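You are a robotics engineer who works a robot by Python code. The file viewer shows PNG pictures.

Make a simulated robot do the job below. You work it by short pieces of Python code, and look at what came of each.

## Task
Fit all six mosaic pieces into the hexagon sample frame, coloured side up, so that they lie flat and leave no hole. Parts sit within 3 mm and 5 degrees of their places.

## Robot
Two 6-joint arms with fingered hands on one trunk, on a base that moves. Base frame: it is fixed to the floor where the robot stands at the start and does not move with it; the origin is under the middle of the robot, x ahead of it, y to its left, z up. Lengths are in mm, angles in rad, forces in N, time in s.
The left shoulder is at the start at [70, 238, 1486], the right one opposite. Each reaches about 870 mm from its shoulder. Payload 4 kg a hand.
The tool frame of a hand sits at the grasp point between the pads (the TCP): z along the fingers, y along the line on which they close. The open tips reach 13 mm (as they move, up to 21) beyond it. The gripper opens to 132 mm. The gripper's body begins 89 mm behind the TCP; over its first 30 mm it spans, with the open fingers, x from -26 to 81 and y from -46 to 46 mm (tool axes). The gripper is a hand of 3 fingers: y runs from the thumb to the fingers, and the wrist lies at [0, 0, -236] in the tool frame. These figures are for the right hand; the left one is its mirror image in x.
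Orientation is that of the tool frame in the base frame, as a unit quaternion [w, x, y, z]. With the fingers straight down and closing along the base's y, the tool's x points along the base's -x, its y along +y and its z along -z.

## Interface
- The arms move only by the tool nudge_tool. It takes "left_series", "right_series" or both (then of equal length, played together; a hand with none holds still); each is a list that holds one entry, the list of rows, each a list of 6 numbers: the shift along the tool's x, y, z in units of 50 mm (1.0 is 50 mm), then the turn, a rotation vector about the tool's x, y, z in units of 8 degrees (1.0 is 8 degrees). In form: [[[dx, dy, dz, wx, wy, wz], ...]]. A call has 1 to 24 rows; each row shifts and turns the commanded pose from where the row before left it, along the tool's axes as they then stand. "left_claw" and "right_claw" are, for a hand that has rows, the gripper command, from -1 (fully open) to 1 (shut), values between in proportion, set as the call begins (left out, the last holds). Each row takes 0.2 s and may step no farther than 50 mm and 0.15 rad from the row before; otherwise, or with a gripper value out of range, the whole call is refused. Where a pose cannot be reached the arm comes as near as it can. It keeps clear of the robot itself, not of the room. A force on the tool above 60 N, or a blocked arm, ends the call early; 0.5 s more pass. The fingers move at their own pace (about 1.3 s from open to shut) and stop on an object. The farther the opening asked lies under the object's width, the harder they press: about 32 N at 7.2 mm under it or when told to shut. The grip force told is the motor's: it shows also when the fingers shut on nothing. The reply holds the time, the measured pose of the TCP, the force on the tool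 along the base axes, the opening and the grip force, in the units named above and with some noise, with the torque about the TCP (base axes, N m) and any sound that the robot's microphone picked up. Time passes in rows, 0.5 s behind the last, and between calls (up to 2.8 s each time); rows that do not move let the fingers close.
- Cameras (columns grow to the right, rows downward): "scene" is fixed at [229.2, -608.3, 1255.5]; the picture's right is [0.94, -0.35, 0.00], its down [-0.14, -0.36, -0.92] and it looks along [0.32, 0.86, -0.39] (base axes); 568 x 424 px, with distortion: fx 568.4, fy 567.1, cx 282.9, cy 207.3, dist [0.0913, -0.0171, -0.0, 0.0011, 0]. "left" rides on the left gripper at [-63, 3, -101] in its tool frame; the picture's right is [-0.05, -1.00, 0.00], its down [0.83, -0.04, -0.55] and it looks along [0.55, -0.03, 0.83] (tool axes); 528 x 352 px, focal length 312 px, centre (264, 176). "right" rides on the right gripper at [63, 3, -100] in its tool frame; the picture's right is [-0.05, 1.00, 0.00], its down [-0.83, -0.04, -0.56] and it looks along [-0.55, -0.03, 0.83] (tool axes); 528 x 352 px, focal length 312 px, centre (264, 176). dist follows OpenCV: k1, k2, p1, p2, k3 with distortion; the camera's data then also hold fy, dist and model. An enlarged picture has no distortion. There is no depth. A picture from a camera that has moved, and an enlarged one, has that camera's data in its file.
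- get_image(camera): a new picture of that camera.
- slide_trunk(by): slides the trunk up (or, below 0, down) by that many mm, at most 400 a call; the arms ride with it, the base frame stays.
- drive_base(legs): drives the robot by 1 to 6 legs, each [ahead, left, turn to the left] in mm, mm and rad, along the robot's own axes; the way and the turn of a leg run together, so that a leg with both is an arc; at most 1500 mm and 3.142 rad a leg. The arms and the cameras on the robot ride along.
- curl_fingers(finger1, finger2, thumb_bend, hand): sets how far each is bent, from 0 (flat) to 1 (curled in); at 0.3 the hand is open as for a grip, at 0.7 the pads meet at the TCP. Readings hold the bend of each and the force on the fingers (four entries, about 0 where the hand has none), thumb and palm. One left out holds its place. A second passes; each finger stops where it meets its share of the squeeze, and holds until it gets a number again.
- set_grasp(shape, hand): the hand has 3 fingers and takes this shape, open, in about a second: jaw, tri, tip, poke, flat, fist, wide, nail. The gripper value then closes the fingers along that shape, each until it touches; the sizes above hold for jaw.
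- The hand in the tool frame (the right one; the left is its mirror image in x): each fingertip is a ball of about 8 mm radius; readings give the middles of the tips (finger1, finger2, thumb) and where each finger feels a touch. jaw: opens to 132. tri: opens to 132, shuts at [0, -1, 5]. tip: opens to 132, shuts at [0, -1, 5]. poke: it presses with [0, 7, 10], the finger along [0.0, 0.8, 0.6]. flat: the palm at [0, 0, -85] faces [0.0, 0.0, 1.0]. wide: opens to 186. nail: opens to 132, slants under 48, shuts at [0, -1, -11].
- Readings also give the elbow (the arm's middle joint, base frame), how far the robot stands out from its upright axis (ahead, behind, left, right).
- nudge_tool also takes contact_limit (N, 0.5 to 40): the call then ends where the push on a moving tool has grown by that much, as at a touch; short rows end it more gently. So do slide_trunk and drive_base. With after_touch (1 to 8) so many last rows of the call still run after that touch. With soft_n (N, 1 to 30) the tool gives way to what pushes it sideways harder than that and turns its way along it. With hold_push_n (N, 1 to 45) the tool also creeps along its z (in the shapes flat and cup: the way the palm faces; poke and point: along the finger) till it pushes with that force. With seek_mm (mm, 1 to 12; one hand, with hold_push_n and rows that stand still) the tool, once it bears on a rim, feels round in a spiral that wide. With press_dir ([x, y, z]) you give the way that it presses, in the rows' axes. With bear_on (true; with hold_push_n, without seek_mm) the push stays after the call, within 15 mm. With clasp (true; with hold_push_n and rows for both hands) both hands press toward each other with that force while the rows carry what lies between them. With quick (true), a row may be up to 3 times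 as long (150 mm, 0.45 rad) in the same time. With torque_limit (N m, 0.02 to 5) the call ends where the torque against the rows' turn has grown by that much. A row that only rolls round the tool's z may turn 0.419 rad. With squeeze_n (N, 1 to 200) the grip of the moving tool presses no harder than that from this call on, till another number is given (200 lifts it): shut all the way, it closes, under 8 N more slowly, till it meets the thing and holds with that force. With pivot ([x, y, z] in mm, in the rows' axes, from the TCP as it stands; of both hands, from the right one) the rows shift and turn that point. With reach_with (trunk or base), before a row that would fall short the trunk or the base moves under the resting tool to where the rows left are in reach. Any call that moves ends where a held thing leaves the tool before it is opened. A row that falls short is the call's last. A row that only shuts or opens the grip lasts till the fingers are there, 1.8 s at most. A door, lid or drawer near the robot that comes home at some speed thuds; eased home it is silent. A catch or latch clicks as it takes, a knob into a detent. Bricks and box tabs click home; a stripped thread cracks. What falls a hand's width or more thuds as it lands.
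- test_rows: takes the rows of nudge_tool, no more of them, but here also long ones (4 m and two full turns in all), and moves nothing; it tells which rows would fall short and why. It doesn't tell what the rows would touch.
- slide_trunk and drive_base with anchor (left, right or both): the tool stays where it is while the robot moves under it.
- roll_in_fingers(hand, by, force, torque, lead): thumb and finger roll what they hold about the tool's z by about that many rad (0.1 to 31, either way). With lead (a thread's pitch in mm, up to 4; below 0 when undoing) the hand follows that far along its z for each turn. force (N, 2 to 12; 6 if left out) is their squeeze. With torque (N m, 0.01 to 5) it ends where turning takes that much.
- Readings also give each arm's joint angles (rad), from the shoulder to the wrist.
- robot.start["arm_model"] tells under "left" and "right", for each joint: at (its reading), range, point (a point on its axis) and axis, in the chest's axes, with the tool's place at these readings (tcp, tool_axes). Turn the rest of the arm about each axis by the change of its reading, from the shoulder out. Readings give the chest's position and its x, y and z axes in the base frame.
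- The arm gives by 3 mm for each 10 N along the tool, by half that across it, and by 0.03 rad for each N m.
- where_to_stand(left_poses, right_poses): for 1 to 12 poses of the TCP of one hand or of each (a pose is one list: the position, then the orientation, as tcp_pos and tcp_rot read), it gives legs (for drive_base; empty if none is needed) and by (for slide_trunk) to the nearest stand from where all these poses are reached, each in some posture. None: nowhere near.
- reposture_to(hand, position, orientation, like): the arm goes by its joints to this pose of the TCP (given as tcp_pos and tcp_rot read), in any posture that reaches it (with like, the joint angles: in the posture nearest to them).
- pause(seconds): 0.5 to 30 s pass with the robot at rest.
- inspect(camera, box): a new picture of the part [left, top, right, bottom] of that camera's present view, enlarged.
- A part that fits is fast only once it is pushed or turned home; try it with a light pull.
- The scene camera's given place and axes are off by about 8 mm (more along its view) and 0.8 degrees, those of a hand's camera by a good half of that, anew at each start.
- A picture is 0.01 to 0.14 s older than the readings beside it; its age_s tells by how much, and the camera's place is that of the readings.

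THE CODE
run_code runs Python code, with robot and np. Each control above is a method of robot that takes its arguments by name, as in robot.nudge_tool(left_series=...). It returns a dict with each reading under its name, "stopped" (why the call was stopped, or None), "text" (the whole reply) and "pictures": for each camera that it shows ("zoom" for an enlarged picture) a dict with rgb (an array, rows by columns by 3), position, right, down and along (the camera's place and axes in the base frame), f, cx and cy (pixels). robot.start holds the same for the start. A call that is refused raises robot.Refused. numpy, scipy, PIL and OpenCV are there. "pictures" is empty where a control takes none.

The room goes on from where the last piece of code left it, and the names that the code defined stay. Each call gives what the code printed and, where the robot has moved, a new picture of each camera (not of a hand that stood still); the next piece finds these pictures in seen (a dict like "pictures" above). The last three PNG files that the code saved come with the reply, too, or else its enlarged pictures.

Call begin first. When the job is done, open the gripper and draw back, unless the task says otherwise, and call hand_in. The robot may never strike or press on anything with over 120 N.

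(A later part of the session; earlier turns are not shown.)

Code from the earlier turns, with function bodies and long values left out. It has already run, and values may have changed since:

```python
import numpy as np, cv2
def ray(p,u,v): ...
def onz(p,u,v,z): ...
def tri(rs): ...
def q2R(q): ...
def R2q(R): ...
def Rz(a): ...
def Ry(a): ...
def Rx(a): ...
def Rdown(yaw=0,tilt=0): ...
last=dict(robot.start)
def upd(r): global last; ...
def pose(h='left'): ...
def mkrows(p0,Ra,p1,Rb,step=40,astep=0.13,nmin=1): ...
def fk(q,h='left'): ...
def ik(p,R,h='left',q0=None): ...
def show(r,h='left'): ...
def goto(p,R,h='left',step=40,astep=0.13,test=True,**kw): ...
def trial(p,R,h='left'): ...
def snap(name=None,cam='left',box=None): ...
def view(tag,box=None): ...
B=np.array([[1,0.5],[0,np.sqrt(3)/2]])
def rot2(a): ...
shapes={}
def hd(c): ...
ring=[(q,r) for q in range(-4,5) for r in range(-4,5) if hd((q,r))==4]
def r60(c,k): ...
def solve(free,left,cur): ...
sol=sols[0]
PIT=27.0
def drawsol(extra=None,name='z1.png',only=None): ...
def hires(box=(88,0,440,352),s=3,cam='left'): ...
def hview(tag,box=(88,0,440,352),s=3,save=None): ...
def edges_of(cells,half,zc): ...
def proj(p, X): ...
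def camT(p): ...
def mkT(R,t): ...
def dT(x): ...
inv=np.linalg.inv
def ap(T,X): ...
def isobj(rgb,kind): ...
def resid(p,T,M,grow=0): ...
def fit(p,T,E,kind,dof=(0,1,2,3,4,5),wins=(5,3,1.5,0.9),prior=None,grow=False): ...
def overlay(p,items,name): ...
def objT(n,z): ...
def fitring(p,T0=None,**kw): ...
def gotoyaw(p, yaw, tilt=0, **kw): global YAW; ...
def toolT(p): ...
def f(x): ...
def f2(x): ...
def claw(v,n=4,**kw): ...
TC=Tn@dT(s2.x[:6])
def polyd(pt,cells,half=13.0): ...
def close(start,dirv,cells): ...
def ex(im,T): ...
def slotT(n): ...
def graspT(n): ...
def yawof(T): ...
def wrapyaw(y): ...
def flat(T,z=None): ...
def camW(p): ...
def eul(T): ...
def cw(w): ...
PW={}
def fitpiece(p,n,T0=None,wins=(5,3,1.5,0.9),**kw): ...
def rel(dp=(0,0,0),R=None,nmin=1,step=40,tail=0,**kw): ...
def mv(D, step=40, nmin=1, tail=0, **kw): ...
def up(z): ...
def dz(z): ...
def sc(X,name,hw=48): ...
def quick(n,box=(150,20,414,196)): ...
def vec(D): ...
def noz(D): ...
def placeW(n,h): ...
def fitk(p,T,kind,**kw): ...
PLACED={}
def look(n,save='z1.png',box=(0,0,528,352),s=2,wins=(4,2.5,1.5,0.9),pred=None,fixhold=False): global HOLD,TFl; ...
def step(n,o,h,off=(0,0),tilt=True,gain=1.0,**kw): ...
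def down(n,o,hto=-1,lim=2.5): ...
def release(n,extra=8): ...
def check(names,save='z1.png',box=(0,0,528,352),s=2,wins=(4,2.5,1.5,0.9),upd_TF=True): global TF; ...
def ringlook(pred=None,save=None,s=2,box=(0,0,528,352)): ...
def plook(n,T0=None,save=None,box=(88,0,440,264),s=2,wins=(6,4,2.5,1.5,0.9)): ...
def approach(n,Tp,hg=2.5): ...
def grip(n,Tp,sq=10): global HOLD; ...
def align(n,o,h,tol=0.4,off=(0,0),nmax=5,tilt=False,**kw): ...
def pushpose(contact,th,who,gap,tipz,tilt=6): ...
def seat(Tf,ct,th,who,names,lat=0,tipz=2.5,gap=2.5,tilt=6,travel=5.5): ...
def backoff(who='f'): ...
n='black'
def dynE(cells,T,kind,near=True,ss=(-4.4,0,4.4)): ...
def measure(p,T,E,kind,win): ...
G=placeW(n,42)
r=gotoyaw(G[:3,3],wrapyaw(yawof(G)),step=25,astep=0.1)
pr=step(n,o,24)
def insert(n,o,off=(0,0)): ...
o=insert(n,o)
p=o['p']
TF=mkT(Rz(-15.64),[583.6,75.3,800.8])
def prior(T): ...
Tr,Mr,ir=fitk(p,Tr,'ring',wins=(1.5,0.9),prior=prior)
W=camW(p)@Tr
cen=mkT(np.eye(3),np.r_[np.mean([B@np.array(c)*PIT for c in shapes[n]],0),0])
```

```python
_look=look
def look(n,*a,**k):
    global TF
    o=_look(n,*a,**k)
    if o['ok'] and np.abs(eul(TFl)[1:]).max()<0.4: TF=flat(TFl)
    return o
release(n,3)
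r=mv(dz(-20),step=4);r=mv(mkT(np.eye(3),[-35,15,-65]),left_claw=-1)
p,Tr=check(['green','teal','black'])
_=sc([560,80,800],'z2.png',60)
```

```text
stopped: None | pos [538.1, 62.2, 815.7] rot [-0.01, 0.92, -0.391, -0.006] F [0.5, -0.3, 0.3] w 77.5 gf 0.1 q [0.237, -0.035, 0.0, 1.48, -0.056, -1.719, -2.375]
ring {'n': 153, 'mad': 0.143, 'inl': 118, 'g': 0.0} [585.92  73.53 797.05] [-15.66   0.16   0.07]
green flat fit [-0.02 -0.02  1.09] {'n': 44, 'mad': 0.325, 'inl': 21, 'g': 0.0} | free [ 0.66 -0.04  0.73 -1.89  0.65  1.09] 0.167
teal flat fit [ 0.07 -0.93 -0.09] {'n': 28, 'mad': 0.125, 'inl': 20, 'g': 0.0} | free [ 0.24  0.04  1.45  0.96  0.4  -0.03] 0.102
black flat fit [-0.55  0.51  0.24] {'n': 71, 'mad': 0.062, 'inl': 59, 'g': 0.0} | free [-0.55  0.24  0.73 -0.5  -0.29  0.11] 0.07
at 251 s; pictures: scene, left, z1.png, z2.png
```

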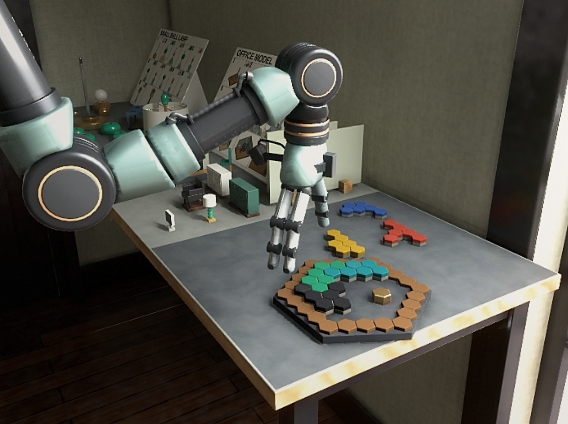

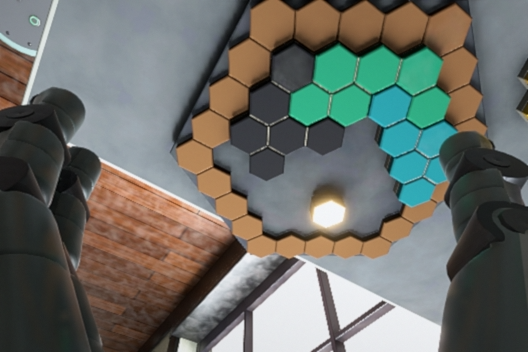

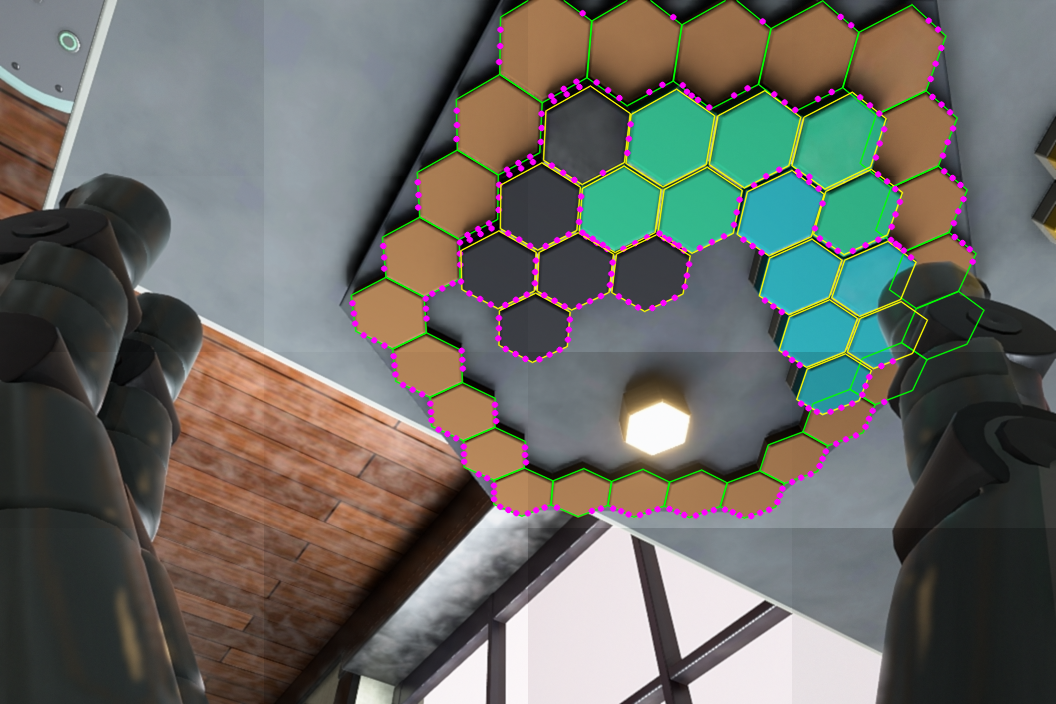

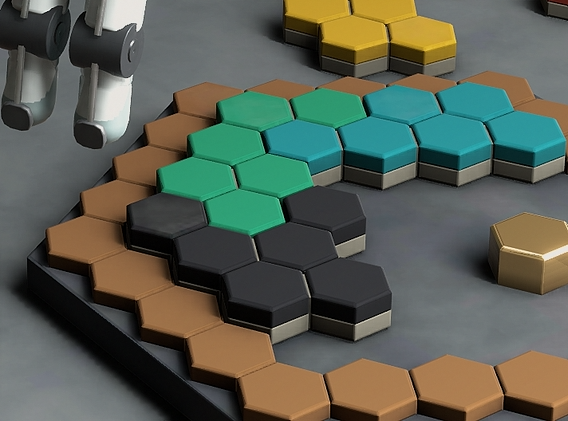

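```python
_dynE2=dynE
def dynE(cells,T,kind,near=True,ss=(-4.4,0,4.4)):
    E=_dynE2(cells,T,kind,near,ss)
    if kind!='ring': return E
    occ=np.array([B@np.array(c)*PIT for m in PLACED for c in sol[m][2]])
    return [e for e in E if np.linalg.norm(occ-(e[0][:2]+e[1][:2]*13),axis=1).min()>9]
def cxy(c): return B@np.array(c)*PIT
def uvec(a): return np.array([np.cos(np.radians(a)),np.sin(np.radians(a))])
def seat2(Tf,start,dirv,th,who,names,travel,tipz=2.5,tilt=6,fast=0):
    PP=lambda s,z: pushpose(s,th,who,0,z,tilt)
    D=Tf@PP(start,24);r=mv(D,step=20,tail=1);Tf=ringlook(inv(D)@Tf)
    D=noz(Tf@PP(start,16));r=mv(D,step=3,tail=1);Tf=ringlook(inv(D)@Tf)
    D=noz(Tf@PP(start,tipz));print(vec(D));r=mv(D,step=1.2,contact_limit=3)
    if r['stopped']: show(r);return Tf
    Tf=ringlook(inv(D)@Tf);print('to start',vec(Tf@PP(start,tipz)))
    D=noz(Tf@PP(start+uvec(dirv)*travel,tipz));r=mv(D,step=max(0.3,np.linalg.norm(D[:3,3])/23.5),contact_limit=2)
    show(r);print(r['left_finger forces'],r.get('left_touch'))
    p,Tr=check(names,upd_TF=False);Tf=TC@Tr;print('to start',vec(Tf@PP(start,tipz)));return Tf
Tf=seat2(TC@Tr,cxy((0,-1))+uvec(190)*2.5,190,210,'t',['green','black'],7);YAW=-255.6
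_=sc([560,80,800],'z2.png',60)
```

```text
ring {'n': 55, 'mad': 0.089, 'inl': 46, 'g': 0.0} [586.16  76.5  800.19]
ring {'n': 54, 'mad': 0.082, 'inl': 45, 'g': 0.0} [586.99  77.16 799.9 ]
[-0.81 -2.02 13.59  0.    0.   -0.  ]
ring {'n': 50, 'mad': 0.069, 'inl': 44, 'g': 0.0} [586.69  76.05 801.29]
to start [-0.33  0.7  -0.57  0.09  0.16  0.01]
stopped: None | pos [485.8, 39.9, 820.0] rot [0.04, 0.789, -0.612, -0.032] F [1.3, -0.6, 0.9] w 131.5 gf 0.1 q [0.143, -0.072, 0.0, 1.607, -0.047, -1.847, -2.89]
[0.0, 0.0, 0.0, 0.0, 1.2, 0.0] [None, None, [-4.1, -68.9, 5.2]]
ring {'n': 51, 'mad': 0.092, 'inl': 42, 'g': 0.0} [585.91  76.51 800.8 ] [-15.47  -0.15  -0.27]
green flat fit [-0.59  0.44  0.36] {'n': 7, 'mad': 0.024, 'inl': 6, 'g': 0.0} | free [ 19.88 -26.04  62.19 -40.38 -40.18 -25.42] None
black flat fit [-0.03 -0.07  0.02] {'n': 60, 'mad': 0.146, 'inl': 48, 'g': 0.0} | free [ 0.09 -0.68  1.27 -0.4   0.36  0.06] 0.059
to start [ 2.22 -6.3   0.9  -0.05  0.4  -0.1 ]
at 263 s; pictures: scene, left, z1.png, z2.png
```

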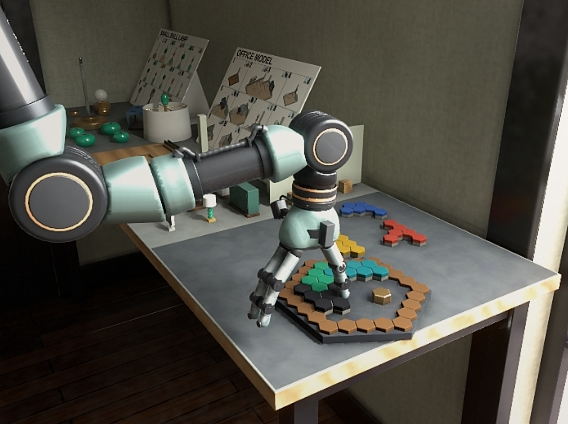

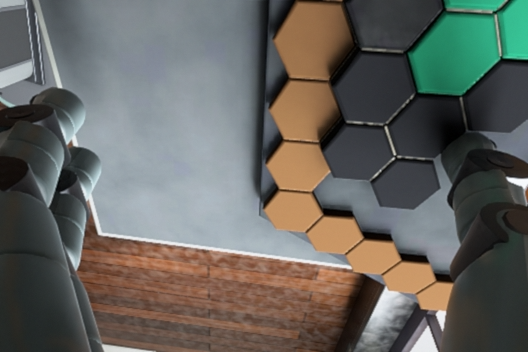

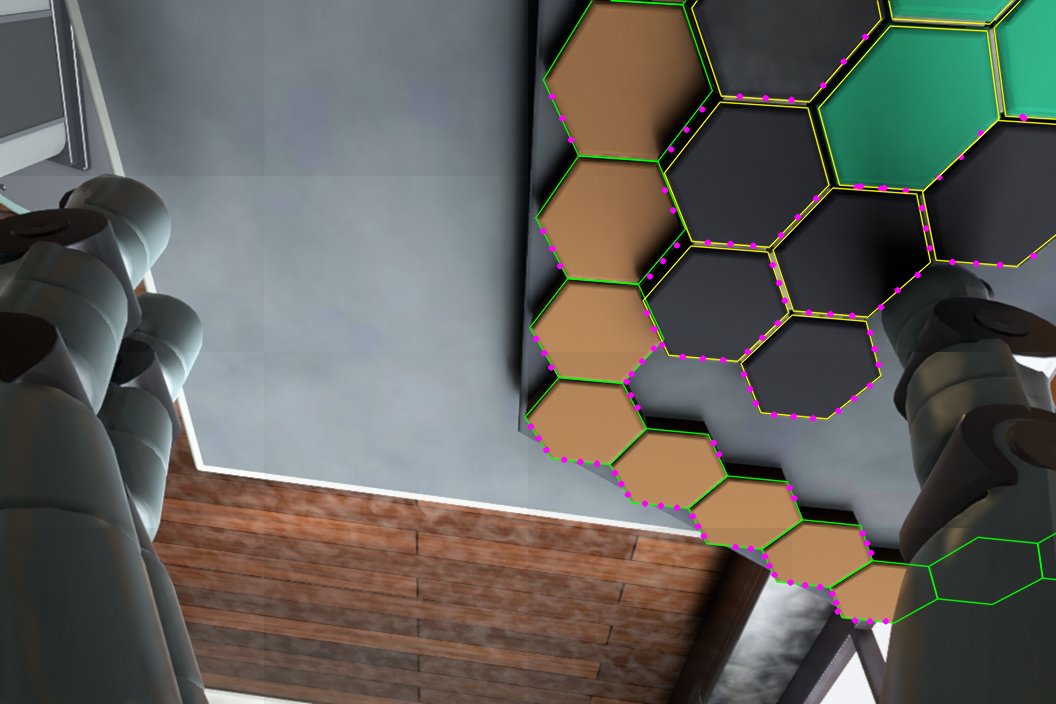

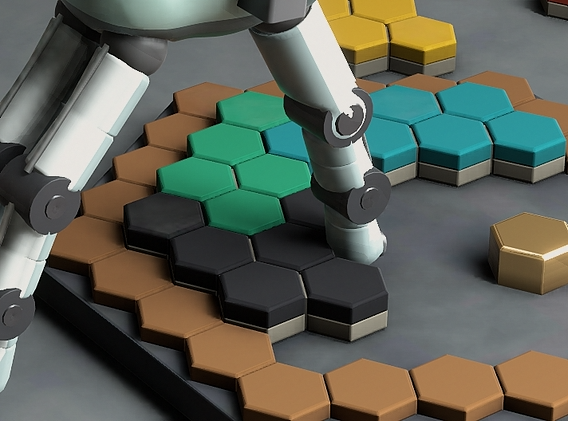

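```python
backoff('t')
r=gotoyaw([560,90,890],-120);r=gotoyaw([585,80,890],0);
r=goto([590,72,880],Rdown(0,33.5));show(r)
def fcheck(names,save='z1.png'):
    p,Tr=check(names,save,box=(60,0,470,352),s=3,wins=(2.5,1.5,1.0,0.7))
    for m in names:
        cen=np.r_[np.mean([B@np.array(c)*PIT for c in shapes[m]],0),0];d=ap(PLACED[m],cen)-ap(slotT(m),cen);c=ap(slotT(m),cen)[:2];c/=np.linalg.norm(c)
        print(m,'offset in frame',d[:2].round(2),'outward',(d[:2]@c).round(2))
    return p,Tr
p,Tr=fcheck(['green','teal','black'])
```

```text
stopped: None | pos [589.9, 70.2, 878.9] rot [0.288, 0.001, 0.958, 0.002] F [0.3, -0.1, 0.5] w 131.5 gf 0.1 q [-0.003, 0.002, 0.0, 1.85, 0.0, -1.26, 1.567]
ring {'n': 138, 'mad': 0.025, 'inl': 138, 'g': 0.0} [584.96  73.77 798.85] [-15.56  -0.04  -0.02]
green flat fit [ 0.01 -0.53  0.22] {'n': 42, 'mad': 0.053, 'inl': 33, 'g': 0.0} | free [-0.01  0.03  1.28 -0.15 -0.92  0.53] 0.038
teal flat fit [ 0.54 -0.39 -0.01] {'n': 39, 'mad': 0.04, 'inl': 36, 'g': 0.0} | free [ 0.38 -0.12  0.56 -0.24 -0.02 -0.03] 0.02
black flat fit [ 0.44 -0.77  0.1 ] {'n': 77, 'mad': 0.125, 'inl': 67, 'g': 0.0} | free [-0.03 -0.56  1.99  1.17  1.15  0.35] 0.072
green offset in frame [-0.46  0.26] outward 0.52
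teal offset in frame [0.07 0.66] outward 0.65
black offset in frame [-0.89  0.01] outward 0.8
at 276 s; pictures: scene, left, z1.png
```

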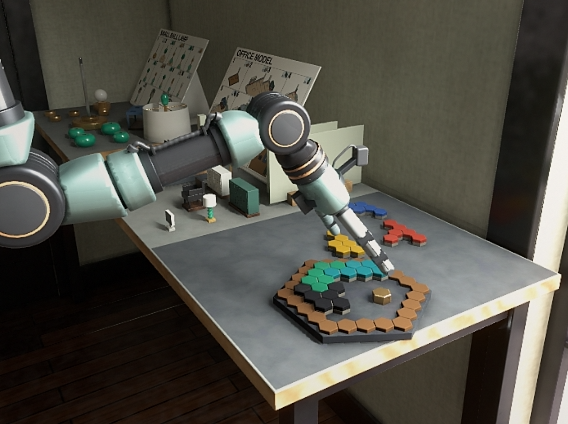

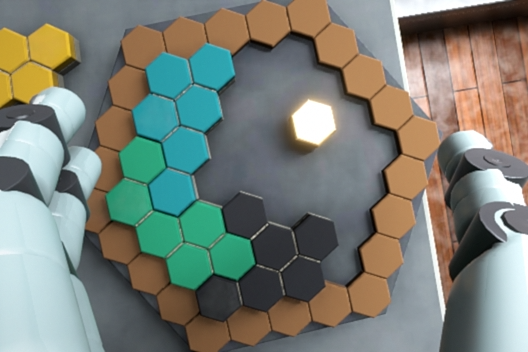

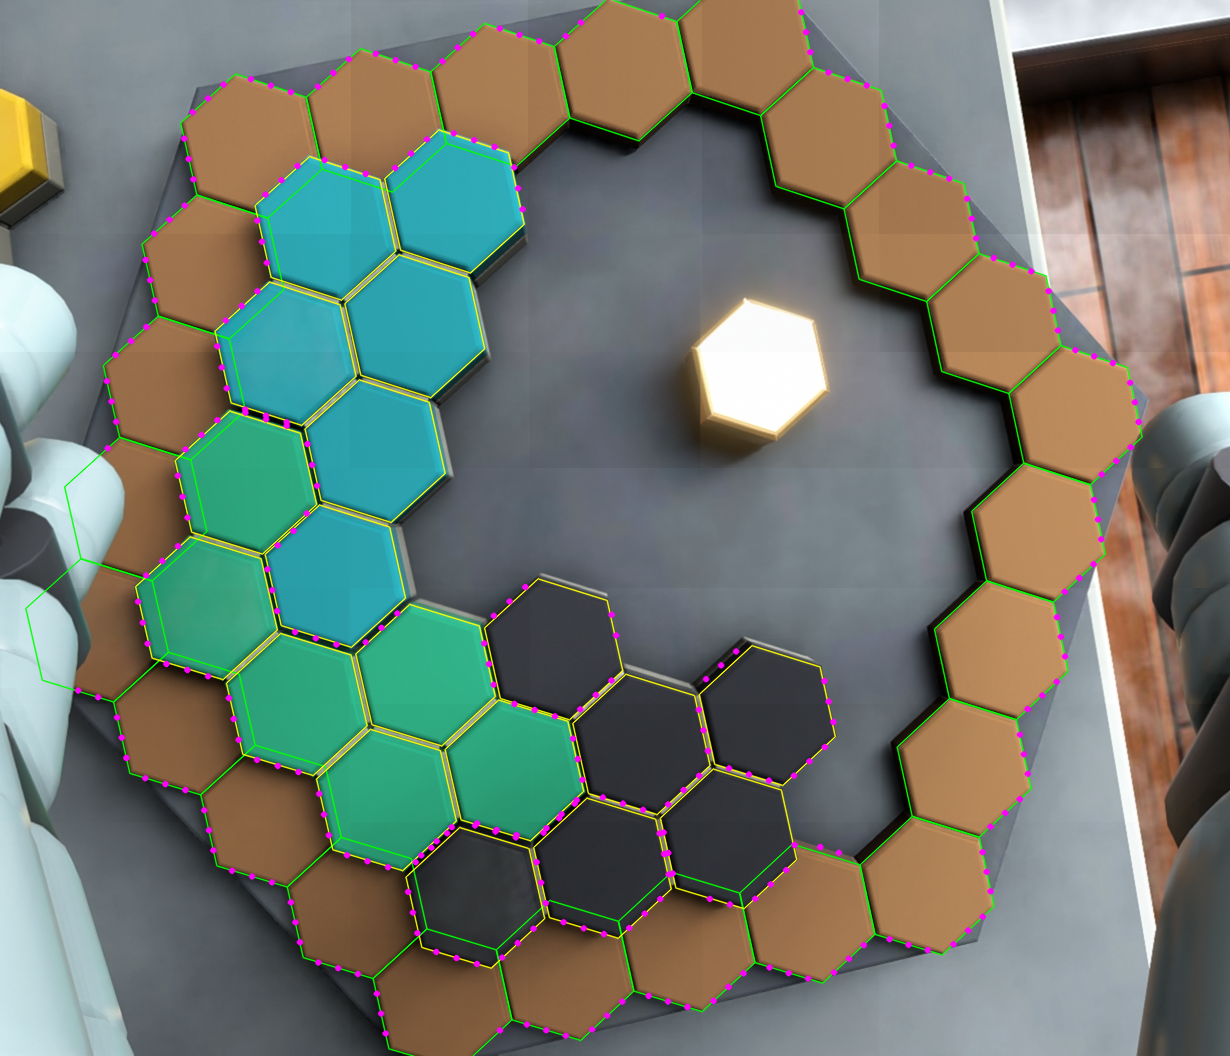

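```python
r=goto([640,90,880],Rdown(0));YAW=0;show(r)
b=last['robot x, y, heading'];r=upd(robot.drive_base(legs=[[138-b[0],-20-b[1],0]]));print(r['stopped'],r['robot x, y, heading'],r['left_tcp_pos'])
n='red';G=PW[n]@graspT(n)
r=gotoyaw([755,240,868],5);show(r)
r=upd(robot.slide_trunk(by=-90,anchor='left'));print(r['chest position'])
r=gotoyaw([G[0,3],G[1,3],845],wrapyaw(yawof(G)),left_claw=cw(118));show(r)
Tp,W,i=plook(n,save='z1.png')
```

```text
stopped: None | pos [638.3, 91.0, 881.6] rot [-0.002, 0.002, 1.0, -0.003] F [0.2, 0.4, -0.2] w 131.5 gf 0.1 q [0.586, 0.044, 0.0, 1.162, 0.04, -1.752, 1.548]
None [135.7, -24.5, -0.002] [727.2, 236.1, 879.5]
stopped: None | pos [756.6, 241.0, 868.3] rot [-0.003, -0.043, 0.999, 0.0] F [0.2, 0.0, 0.7] w 131.5 gf 0.0 q [0.705, 0.045, 0.0, 0.927, 0.038, -1.635, 1.628]
[141.9, -24.7, 1251.7]
stopped: None | pos [782.1, 245.1, 846.1] rot [0.002, -0.1, 0.995, 0.001] F [0.1, -0.1, 0.3] w 119.6 gf 0.0 q [0.824, 0.054, 0.0, 0.925, 0.035, -1.745, 1.735]
red {'n': 45, 'mad': 0.072, 'inl': 44, 'g': 0.0} [772.57 289.5  794.1 ] [-18.21  -0.08   0.06]
at 284 s; pictures: scene, right, left, z1.png
```

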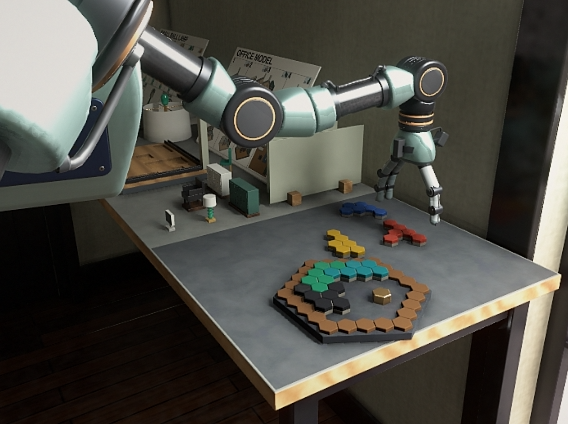

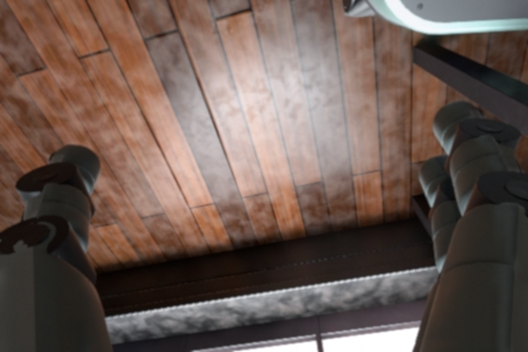

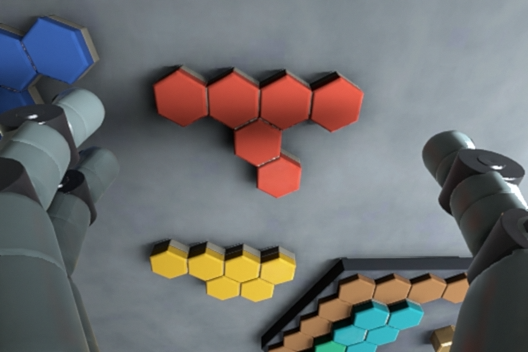

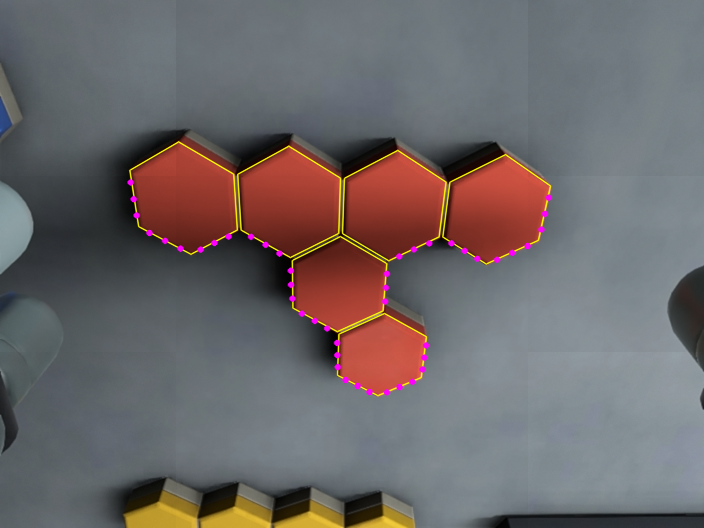

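```python
r=claw(cw(114))
Tp=approach(n,Tp,2.2);grip(n,Tp)
```

```text
red {'n': 35, 'mad': 0.065, 'inl': 33, 'g': 0.0} [773.19 289.48 794.91] [-18.2    0.19  -0.15]
to go [-1.24 -0.56 12.82  0.33  0.24  0.13]
red {'n': 34, 'mad': 0.059, 'inl': 31, 'g': 0.0} [771.86 288.98 795.78] [-18.35   0.07  -0.02]
to go [ 0.4  -0.79 -0.68  0.22  0.21  0.29]
red {'n': 33, 'mad': 0.042, 'inl': 30, 'g': 0.0} [772.29 291.09 795.45] [-18.25   0.3   -0.19]
to go [ 0.57 -0.22 -0.04  0.26  0.23 -0.27]
stopped: None | pos [781.3, 251.1, 797.8] rot [-0.001, -0.1, 0.995, 0.001] F [0.6, -1.0, 0.7] w 94.4 gf 9.8 q [0.829, 0.059, 0.0, 0.764, 0.037, -1.592, 1.724]
[3.9, 5.3, 0.0, 0.1, 8.5, 0.0] [[-5.8, 47.7, 4.5], [9.9, 50.4, 6.3], [0.1, -51.6, 3.5]]
stopped: None | pos [781.8, 250.5, 826.7] rot [-0.001, -0.1, 0.995, 0.001] F [-0.5, 0.9, -0.7] w 94.3 gf 9.7 q [0.826, 0.059, 0.0, 0.86, 0.038, -1.686, 1.728]
[3.8, 5.3, 0.0, 0.1, 8.4, 0.0] [[-6.0, 47.8, 4.9], [10.2, 51.6, 6.1], [0.3, -51.9, 4.7]] [-0.18, -0.15, -0.87]
{'n': 33, 'mad': 0.047, 'inl': 32, 'g': 0.0} hold vs plan [-1.41  0.65 -2.68  0.03  1.05  0.97]
at 294 s; pictures: scene, left, z1.png, z2.png
```

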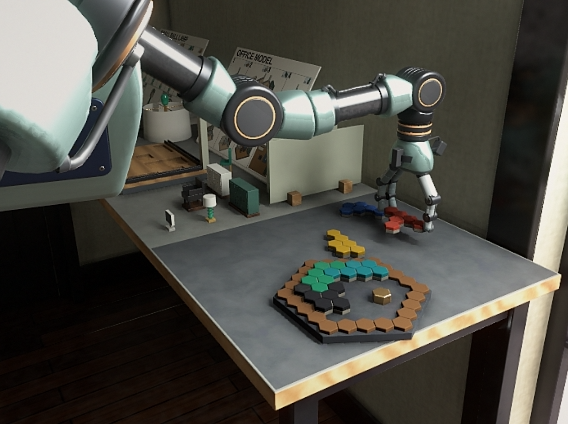

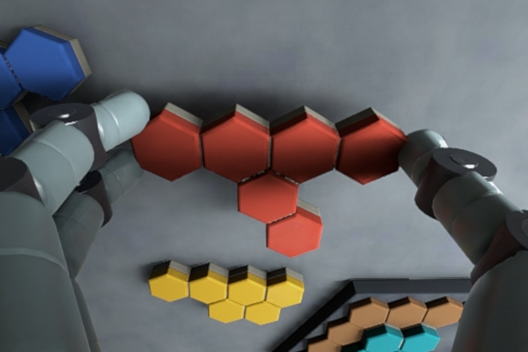

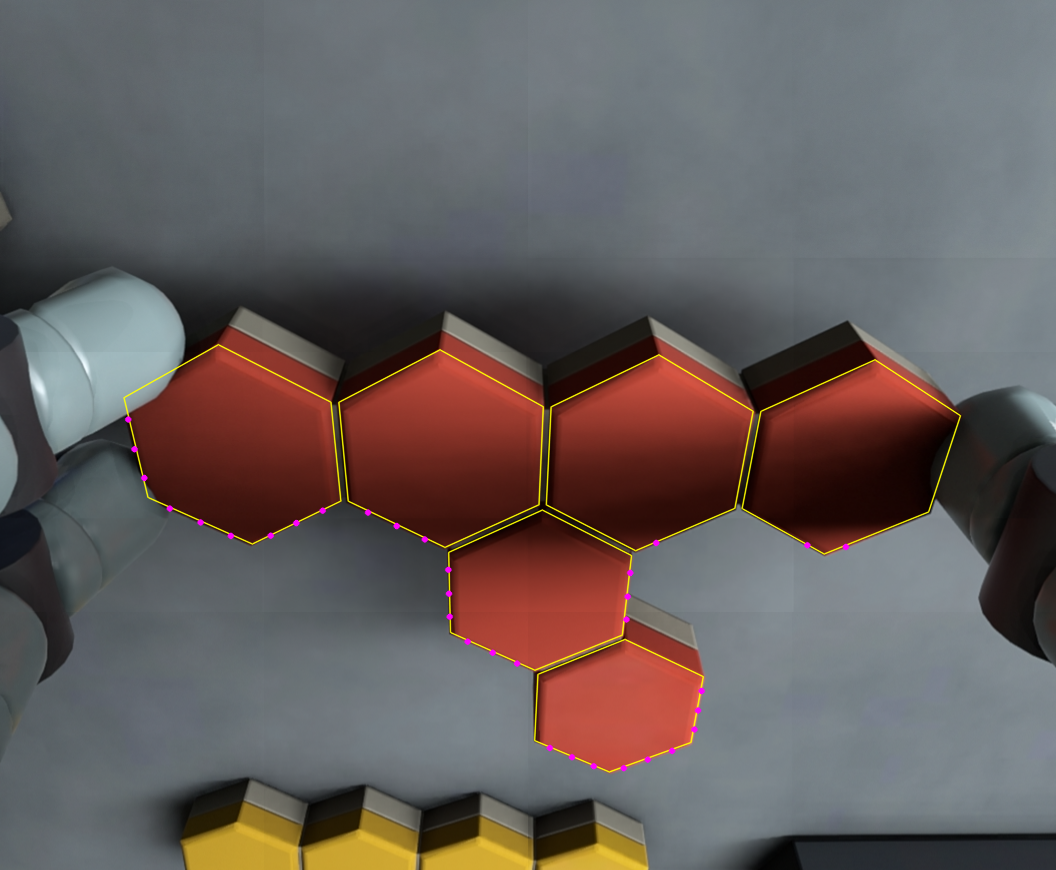

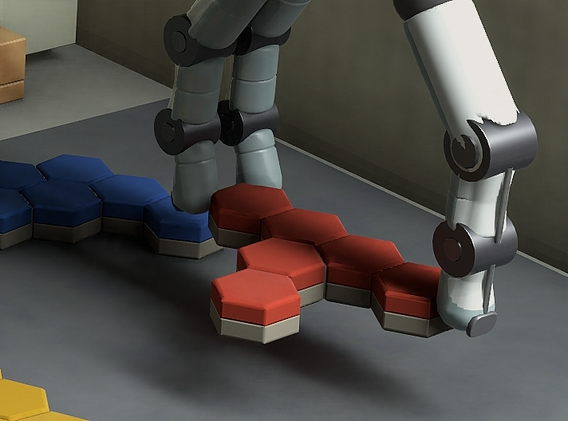

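```python
r=upd(robot.slide_trunk(by=90));show(r)
r=gotoyaw([690,210,880],-50,step=25,astep=0.1);show(r)
b=last['robot x, y, heading'];r=upd(robot.drive_base(legs=[[60-b[0],-200-b[1],0]]));print(r['stopped'],r['robot x, y, heading'],r['left_tcp_pos'],r['left_gripper_width'])
G=placeW(n,42)
r=gotoyaw(G[:3,3],wrapyaw(yawof(G)),step=25,astep=0.1);show(r)
o=look(n,None,wins=(5,3,2,0.9));pr=step(n,o,24);o=look(n,pred=pr,wins=(3,2,1.5,0.9))
_=sc(pose()[0],'z2.png',60)
```

```text
stopped: None | pos [782.6, 249.5, 916.1] rot [-0.001, -0.1, 0.995, 0.001] F [-0.1, 1.4, -1.2] w 94.3 gf 10.4 q [0.826, 0.061, 0.0, 0.866, 0.038, -1.691, 1.726]
stopped: None | pos [689.1, 211.4, 881.0] rot [0.0, 0.424, 0.906, 0.002] F [-0.1, 0.3, -0.8] w 94.2 gf 10.3 q [0.447, -0.012, 0.0, 1.388, -0.016, -1.831, 0.693]
None [66.6, -195.3, 0.001] [614.4, 39.3, 880.9] 94.2
stopped: None | pos [564.9, 4.9, 852.3] rot [0.0, 0.801, 0.599, -0.001] F [-0.4, 0.0, -1.5] w 94.1 gf 10.2 q [0.279, -0.106, 0.0, 1.532, -0.103, -1.812, -0.286]
piece {'n': 40, 'mad': 0.061, 'inl': 36, 'g': 0.0} slip [-0.26 -0.03 -0.15  0.09 -0.93 -0.05]
ring {'n': 142, 'mad': 0.058, 'inl': 138, 'g': 0.0} [583.58  75.9  799.95] [-15.67   0.09  -0.03]
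>> piece vs slot (z = height over floor) [ 1.05  2.13 41.32  0.66 -1.86  0.07]
move [ 1.87 -1.39 17.75 -0.33  1.94  0.08]
piece {'n': 40, 'mad': 0.062, 'inl': 39, 'g': 0.0} slip [-0.12 -0.02 -0.07 -0.1  -0.06  0.16]
ring {'n': 135, 'mad': 0.073, 'inl': 132, 'g': 0.0} [583.94  76.43 799.32] [-15.61   0.12   0.01]
>> piece vs slot (z = height over floor) [-1.07 -0.57 23.99 -0.16  0.14  0.27]
at 305 s; pictures: scene, right, left, z1.png, z2.png
```

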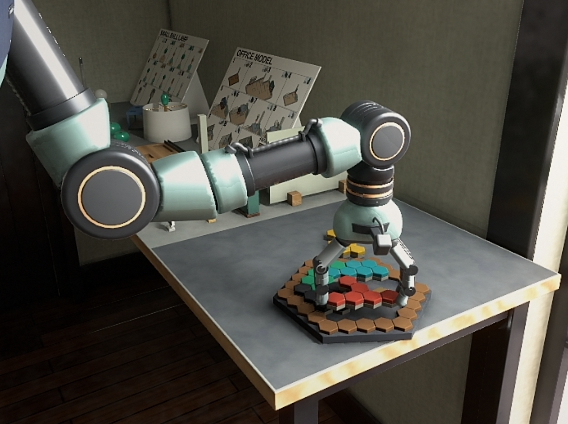

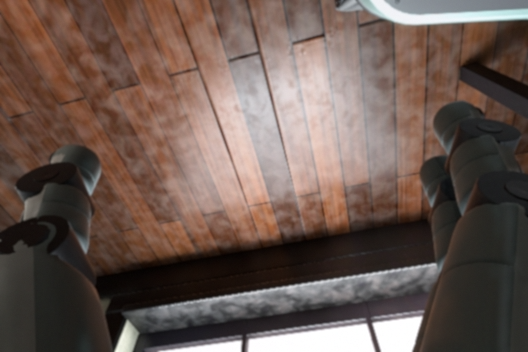

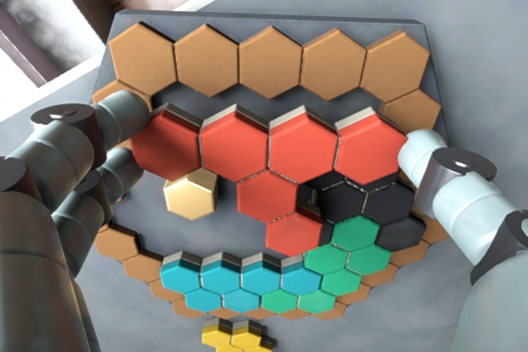

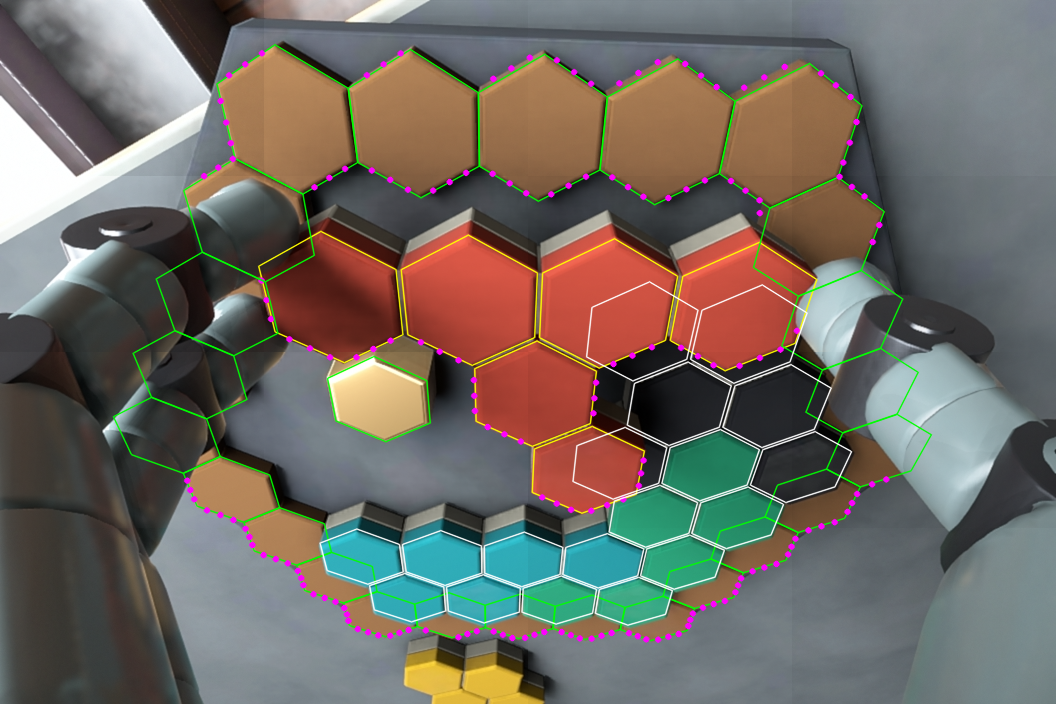

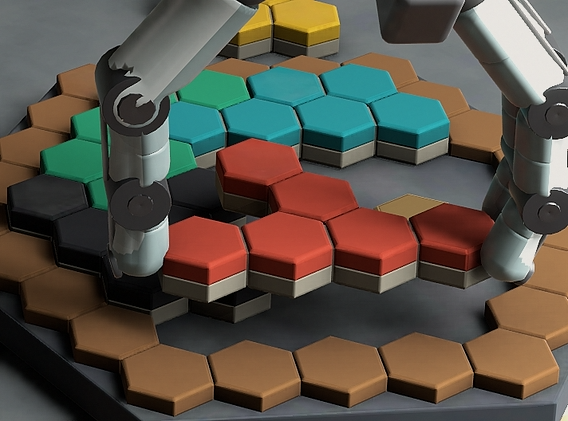

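```python
o=insert(n,o)
_=sc(pose()[0],'z2.png',60)
```

```text
move [-0.83 -0.12  7.46  0.    0.    0.26]
piece {'n': 39, 'mad': 0.065, 'inl': 39, 'g': 0.0} slip [ 0.13  0.07  0.1  -0.12  0.01  0.04]
ring {'n': 133, 'mad': 0.064, 'inl': 128, 'g': 0.0} [584.1   75.48 800.86] [-15.54   0.12  -0.07]
>> piece vs slot (z = height over floor) [-0.34 -0.23 16.45 -0.35  0.09 -0.17]
stopped: None | pos [564.8, 6.9, 818.4] rot [-0.009, 0.803, 0.596, 0.015] F [-0.9, -0.2, -0.6] w 94.1 gf 10.0 q [0.255, -0.117, 0.0, 1.457, -0.148, -1.698, -0.291]
[3.6, 5.4, 0.0, 0.0, 8.2, 0.1] [[-5.8, 47.4, 4.9], [10.5, 51.4, 5.3], [-0.3, -52.1, 4.9]]
piece {'n': 39, 'mad': 0.05, 'inl': 39, 'g': 0.0} slip [-0.08 -0.01 -0.07 -0.11  0.05  0.1 ]
ring {'n': 110, 'mad': 0.048, 'inl': 104, 'g': 0.0} [584.16  76.22 800.52] [-15.54   0.12  -0.06]
>> piece vs slot (z = height over floor) [ 0.27  0.34  7.58 -0.46  0.15 -0.07]
stopped: stopped in row 9 (left hand): the force on the tool changed by as much as was asked; the commanded pose now lies on the row's line, as far along as the tool got | pos [564.2, 6.7, 814.4] rot [-0.009, 0.804, 0.595, 0.017] F [-0.3, 1.5, 0.3] w 93.8 gf 10.2 q [0.255, -0.113, 0.0, 1.445, -0.143, -1.682, -0.291]
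[4.8, 5.3, 0.1, 0.0, 8.5, 0.1] [[-8.8, 49.0, 6.6], [11.4, 51.0, 6.1], [0.7, -51.9, 5.7]]
piece {'n': 39, 'mad': 0.045, 'inl': 39, 'g': 0.0} slip [-0.24 -0.18 -0.07  0.29 -0.73  0.23]
ring {'n': 107, 'mad': 0.047, 'inl': 102, 'g': 0.0} [583.4   75.37 800.94] [-15.78   0.08   0.1 ]
>> piece vs slot (z = height over floor) [-1.07  0.03  3.21 -0.07 -0.61  0.15]
[-0.4, -0.16, 0.13]
at 312 s; pictures: scene, left, z1.png, z2.png
```

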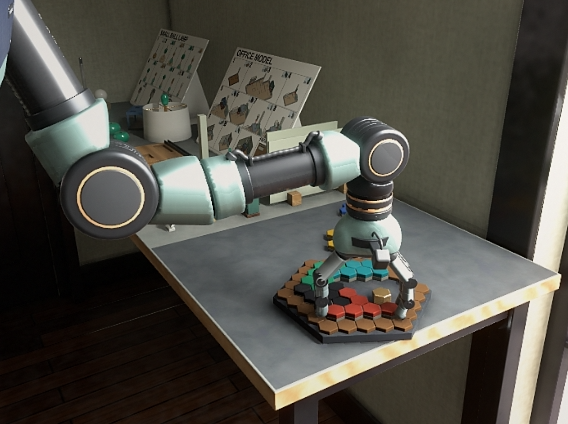

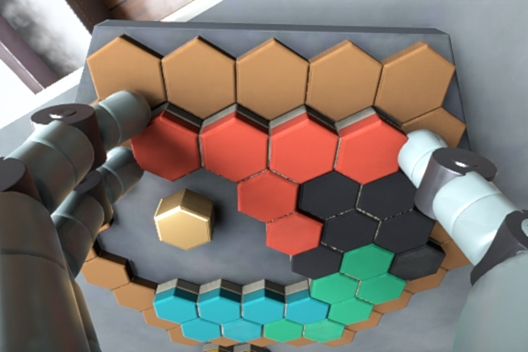

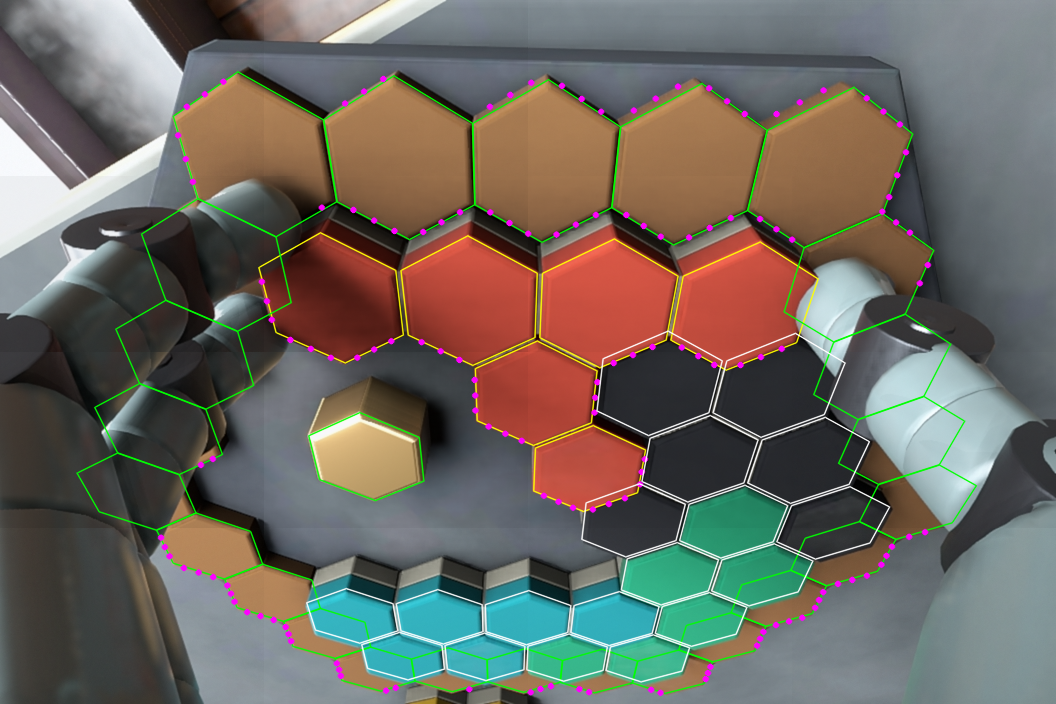

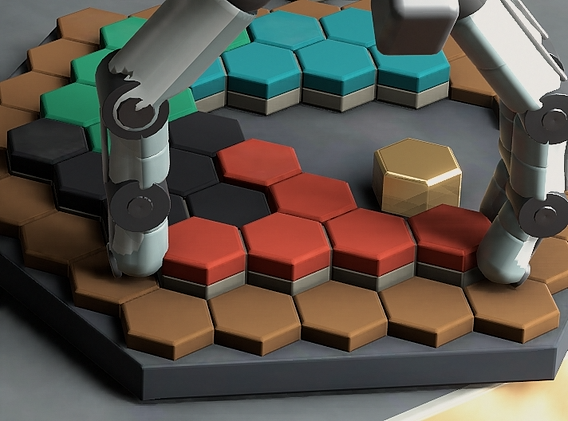

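```python
release(n,8)
r=mv(dz(-20),step=4);r=mv(mkT(np.eye(3),[10,0,-50]),left_claw=-1)
PLACED['red']=slotT('red')@up(8)
p,Tr=check(['black','red'],wins=(3,2,1.2,0.8))
def offs(names):
    for m in names:
        cen=np.r_[np.mean([B@np.array(c)*PIT for c in shapes[m]],0),0];d=ap(PLACED[m],cen)-ap(slotT(m),cen);c=ap(slotT(m),cen)[:2];c/=np.linalg.norm(c)
        print(m,'offset in frame',d[:2].round(2),'outward',(d[:2]@c).round(2))
offs(['black','red'])
_=sc([580,50,800],'z2.png',60)
```

```text
stopped: None | pos [565.9, 6.8, 814.8] rot [-0.01, 0.803, 0.595, 0.016] F [0.9, 0.2, -0.1] w 106.5 gf 0.1 q [0.257, -0.113, 0.0, 1.443, -0.145, -1.684, -0.291]
ring {'n': 135, 'mad': 0.076, 'inl': 131, 'g': 0.0} [583.55  74.54 798.63] [-15.71   0.1   -0.08]
black flat fit [-0.28 -0.94  0.64] {'n': 60, 'mad': 0.122, 'inl': 46, 'g': 0.0} | free [-0.2  -0.78 -0.02 -0.32  0.51  0.52] 0.085
red flat fit [-1.47 -0.87  0.83] {'n': 41, 'mad': 0.128, 'inl': 35, 'g': 0.0} | free [-1.5  -0.29  0.58 -1.46 -1.18  1.44] 0.054
black offset in frame [-0.67  0.71] outward 0.3
red offset in frame [-0.02  1.71] outward -1.7
at 316 s; pictures: scene, left, z1.png, z2.png
```

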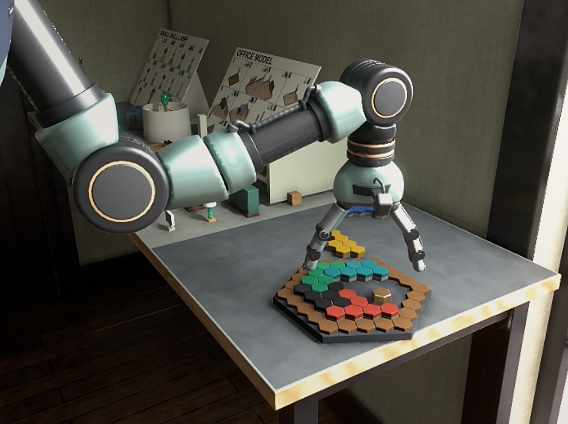

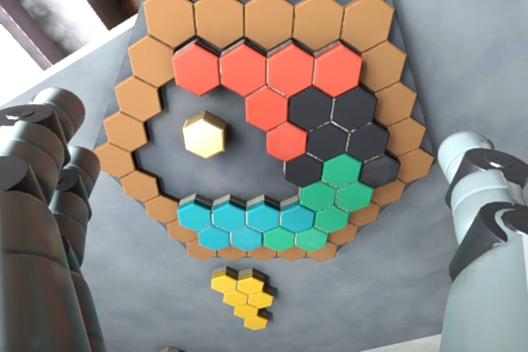

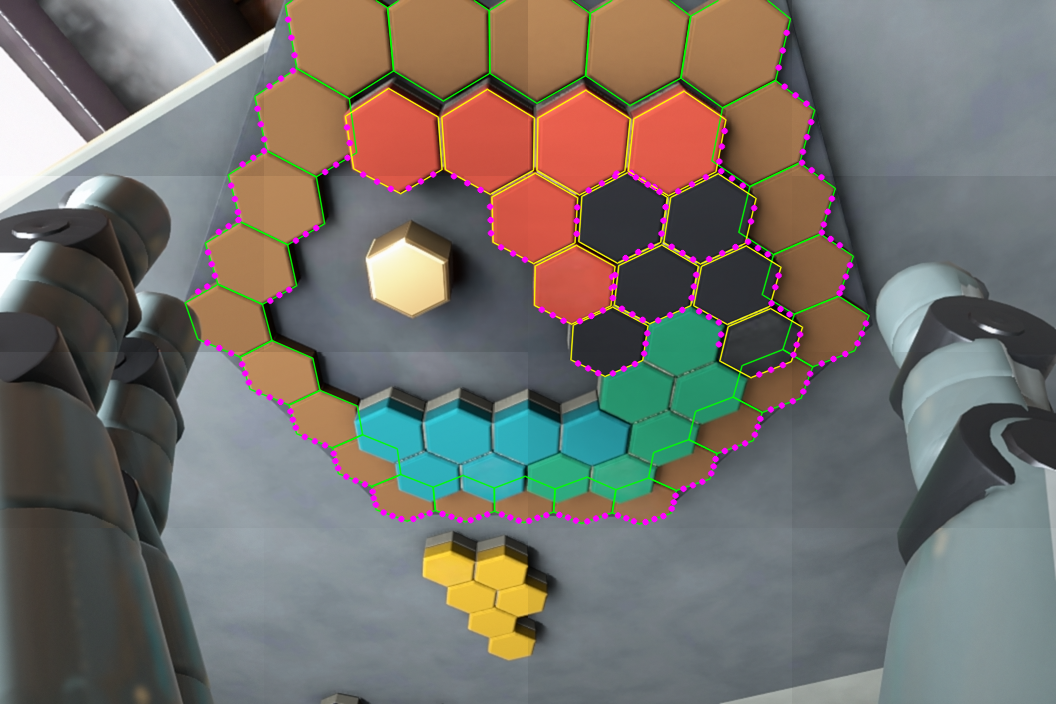

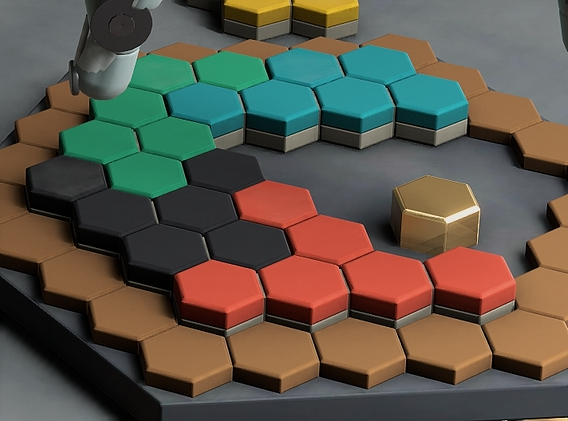

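```python
def turn_to(th):
    global YAW
    y=wrapyaw(-15.6+th-90);p0,_=pose();r=gotoyaw(p0+[0,0,5],y);return r
turn_to(255);Tf=ringlook()
Tf=seat2(Tf,cxy((1,-1))+uvec(255)*0.5,258,255,'t',['red'],9.5);offs(['red'])
_=sc([580,50,800],'z2.png',60)
```

```text
ring {'n': 68, 'mad': 0.077, 'inl': 64, 'g': 0.0} [583.44  77.15 799.25]
ring {'n': 51, 'mad': 0.07, 'inl': 49, 'g': 0.0} [584.14  77.12 800.75]
ring {'n': 51, 'mad': 0.064, 'inl': 47, 'g': 0.0} [583.21  78.76 801.17]
[ 0.15 -2.1  12.46  0.    0.    0.14]
ring {'n': 48, 'mad': 0.079, 'inl': 45, 'g': 0.0} [584.02  77.33 800.62]
to start [ 0.22  0.53  0.47 -0.26  0.27 -0.35]
stopped: None | pos [548.2, -19.1, 818.8] rot [0.048, 0.963, -0.264, -0.018] F [1.1, 0.0, -0.4] w 132.0 gf 0.2 q [0.257, -0.112, 0.0, 1.454, -0.023, -1.766, -2.082]
[0.1, 0.0, 0.1, 0.0, 1.0, 0.0] [None, None, [-1.8, -68.3, 5.0]]
ring {'n': 46, 'mad': 0.059, 'inl': 45, 'g': 0.0} [584.33  79.   801.87] [-15.82   0.38   0.3 ]
red flat fit [ 0.67 -0.18  0.55] {'n': 37, 'mad': 0.138, 'inl': 29, 'g': 0.0} | free [ 0.25  0.08 -0.42  0.35 -0.69  0.45] 0.072
to start [ 0.06 -8.98 -1.75 -0.03 -0.21  0.12]
red offset in frame [-0.49 -0.49] outward 0.51
at 332 s; pictures: scene, left, z1.png, z2.png
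```

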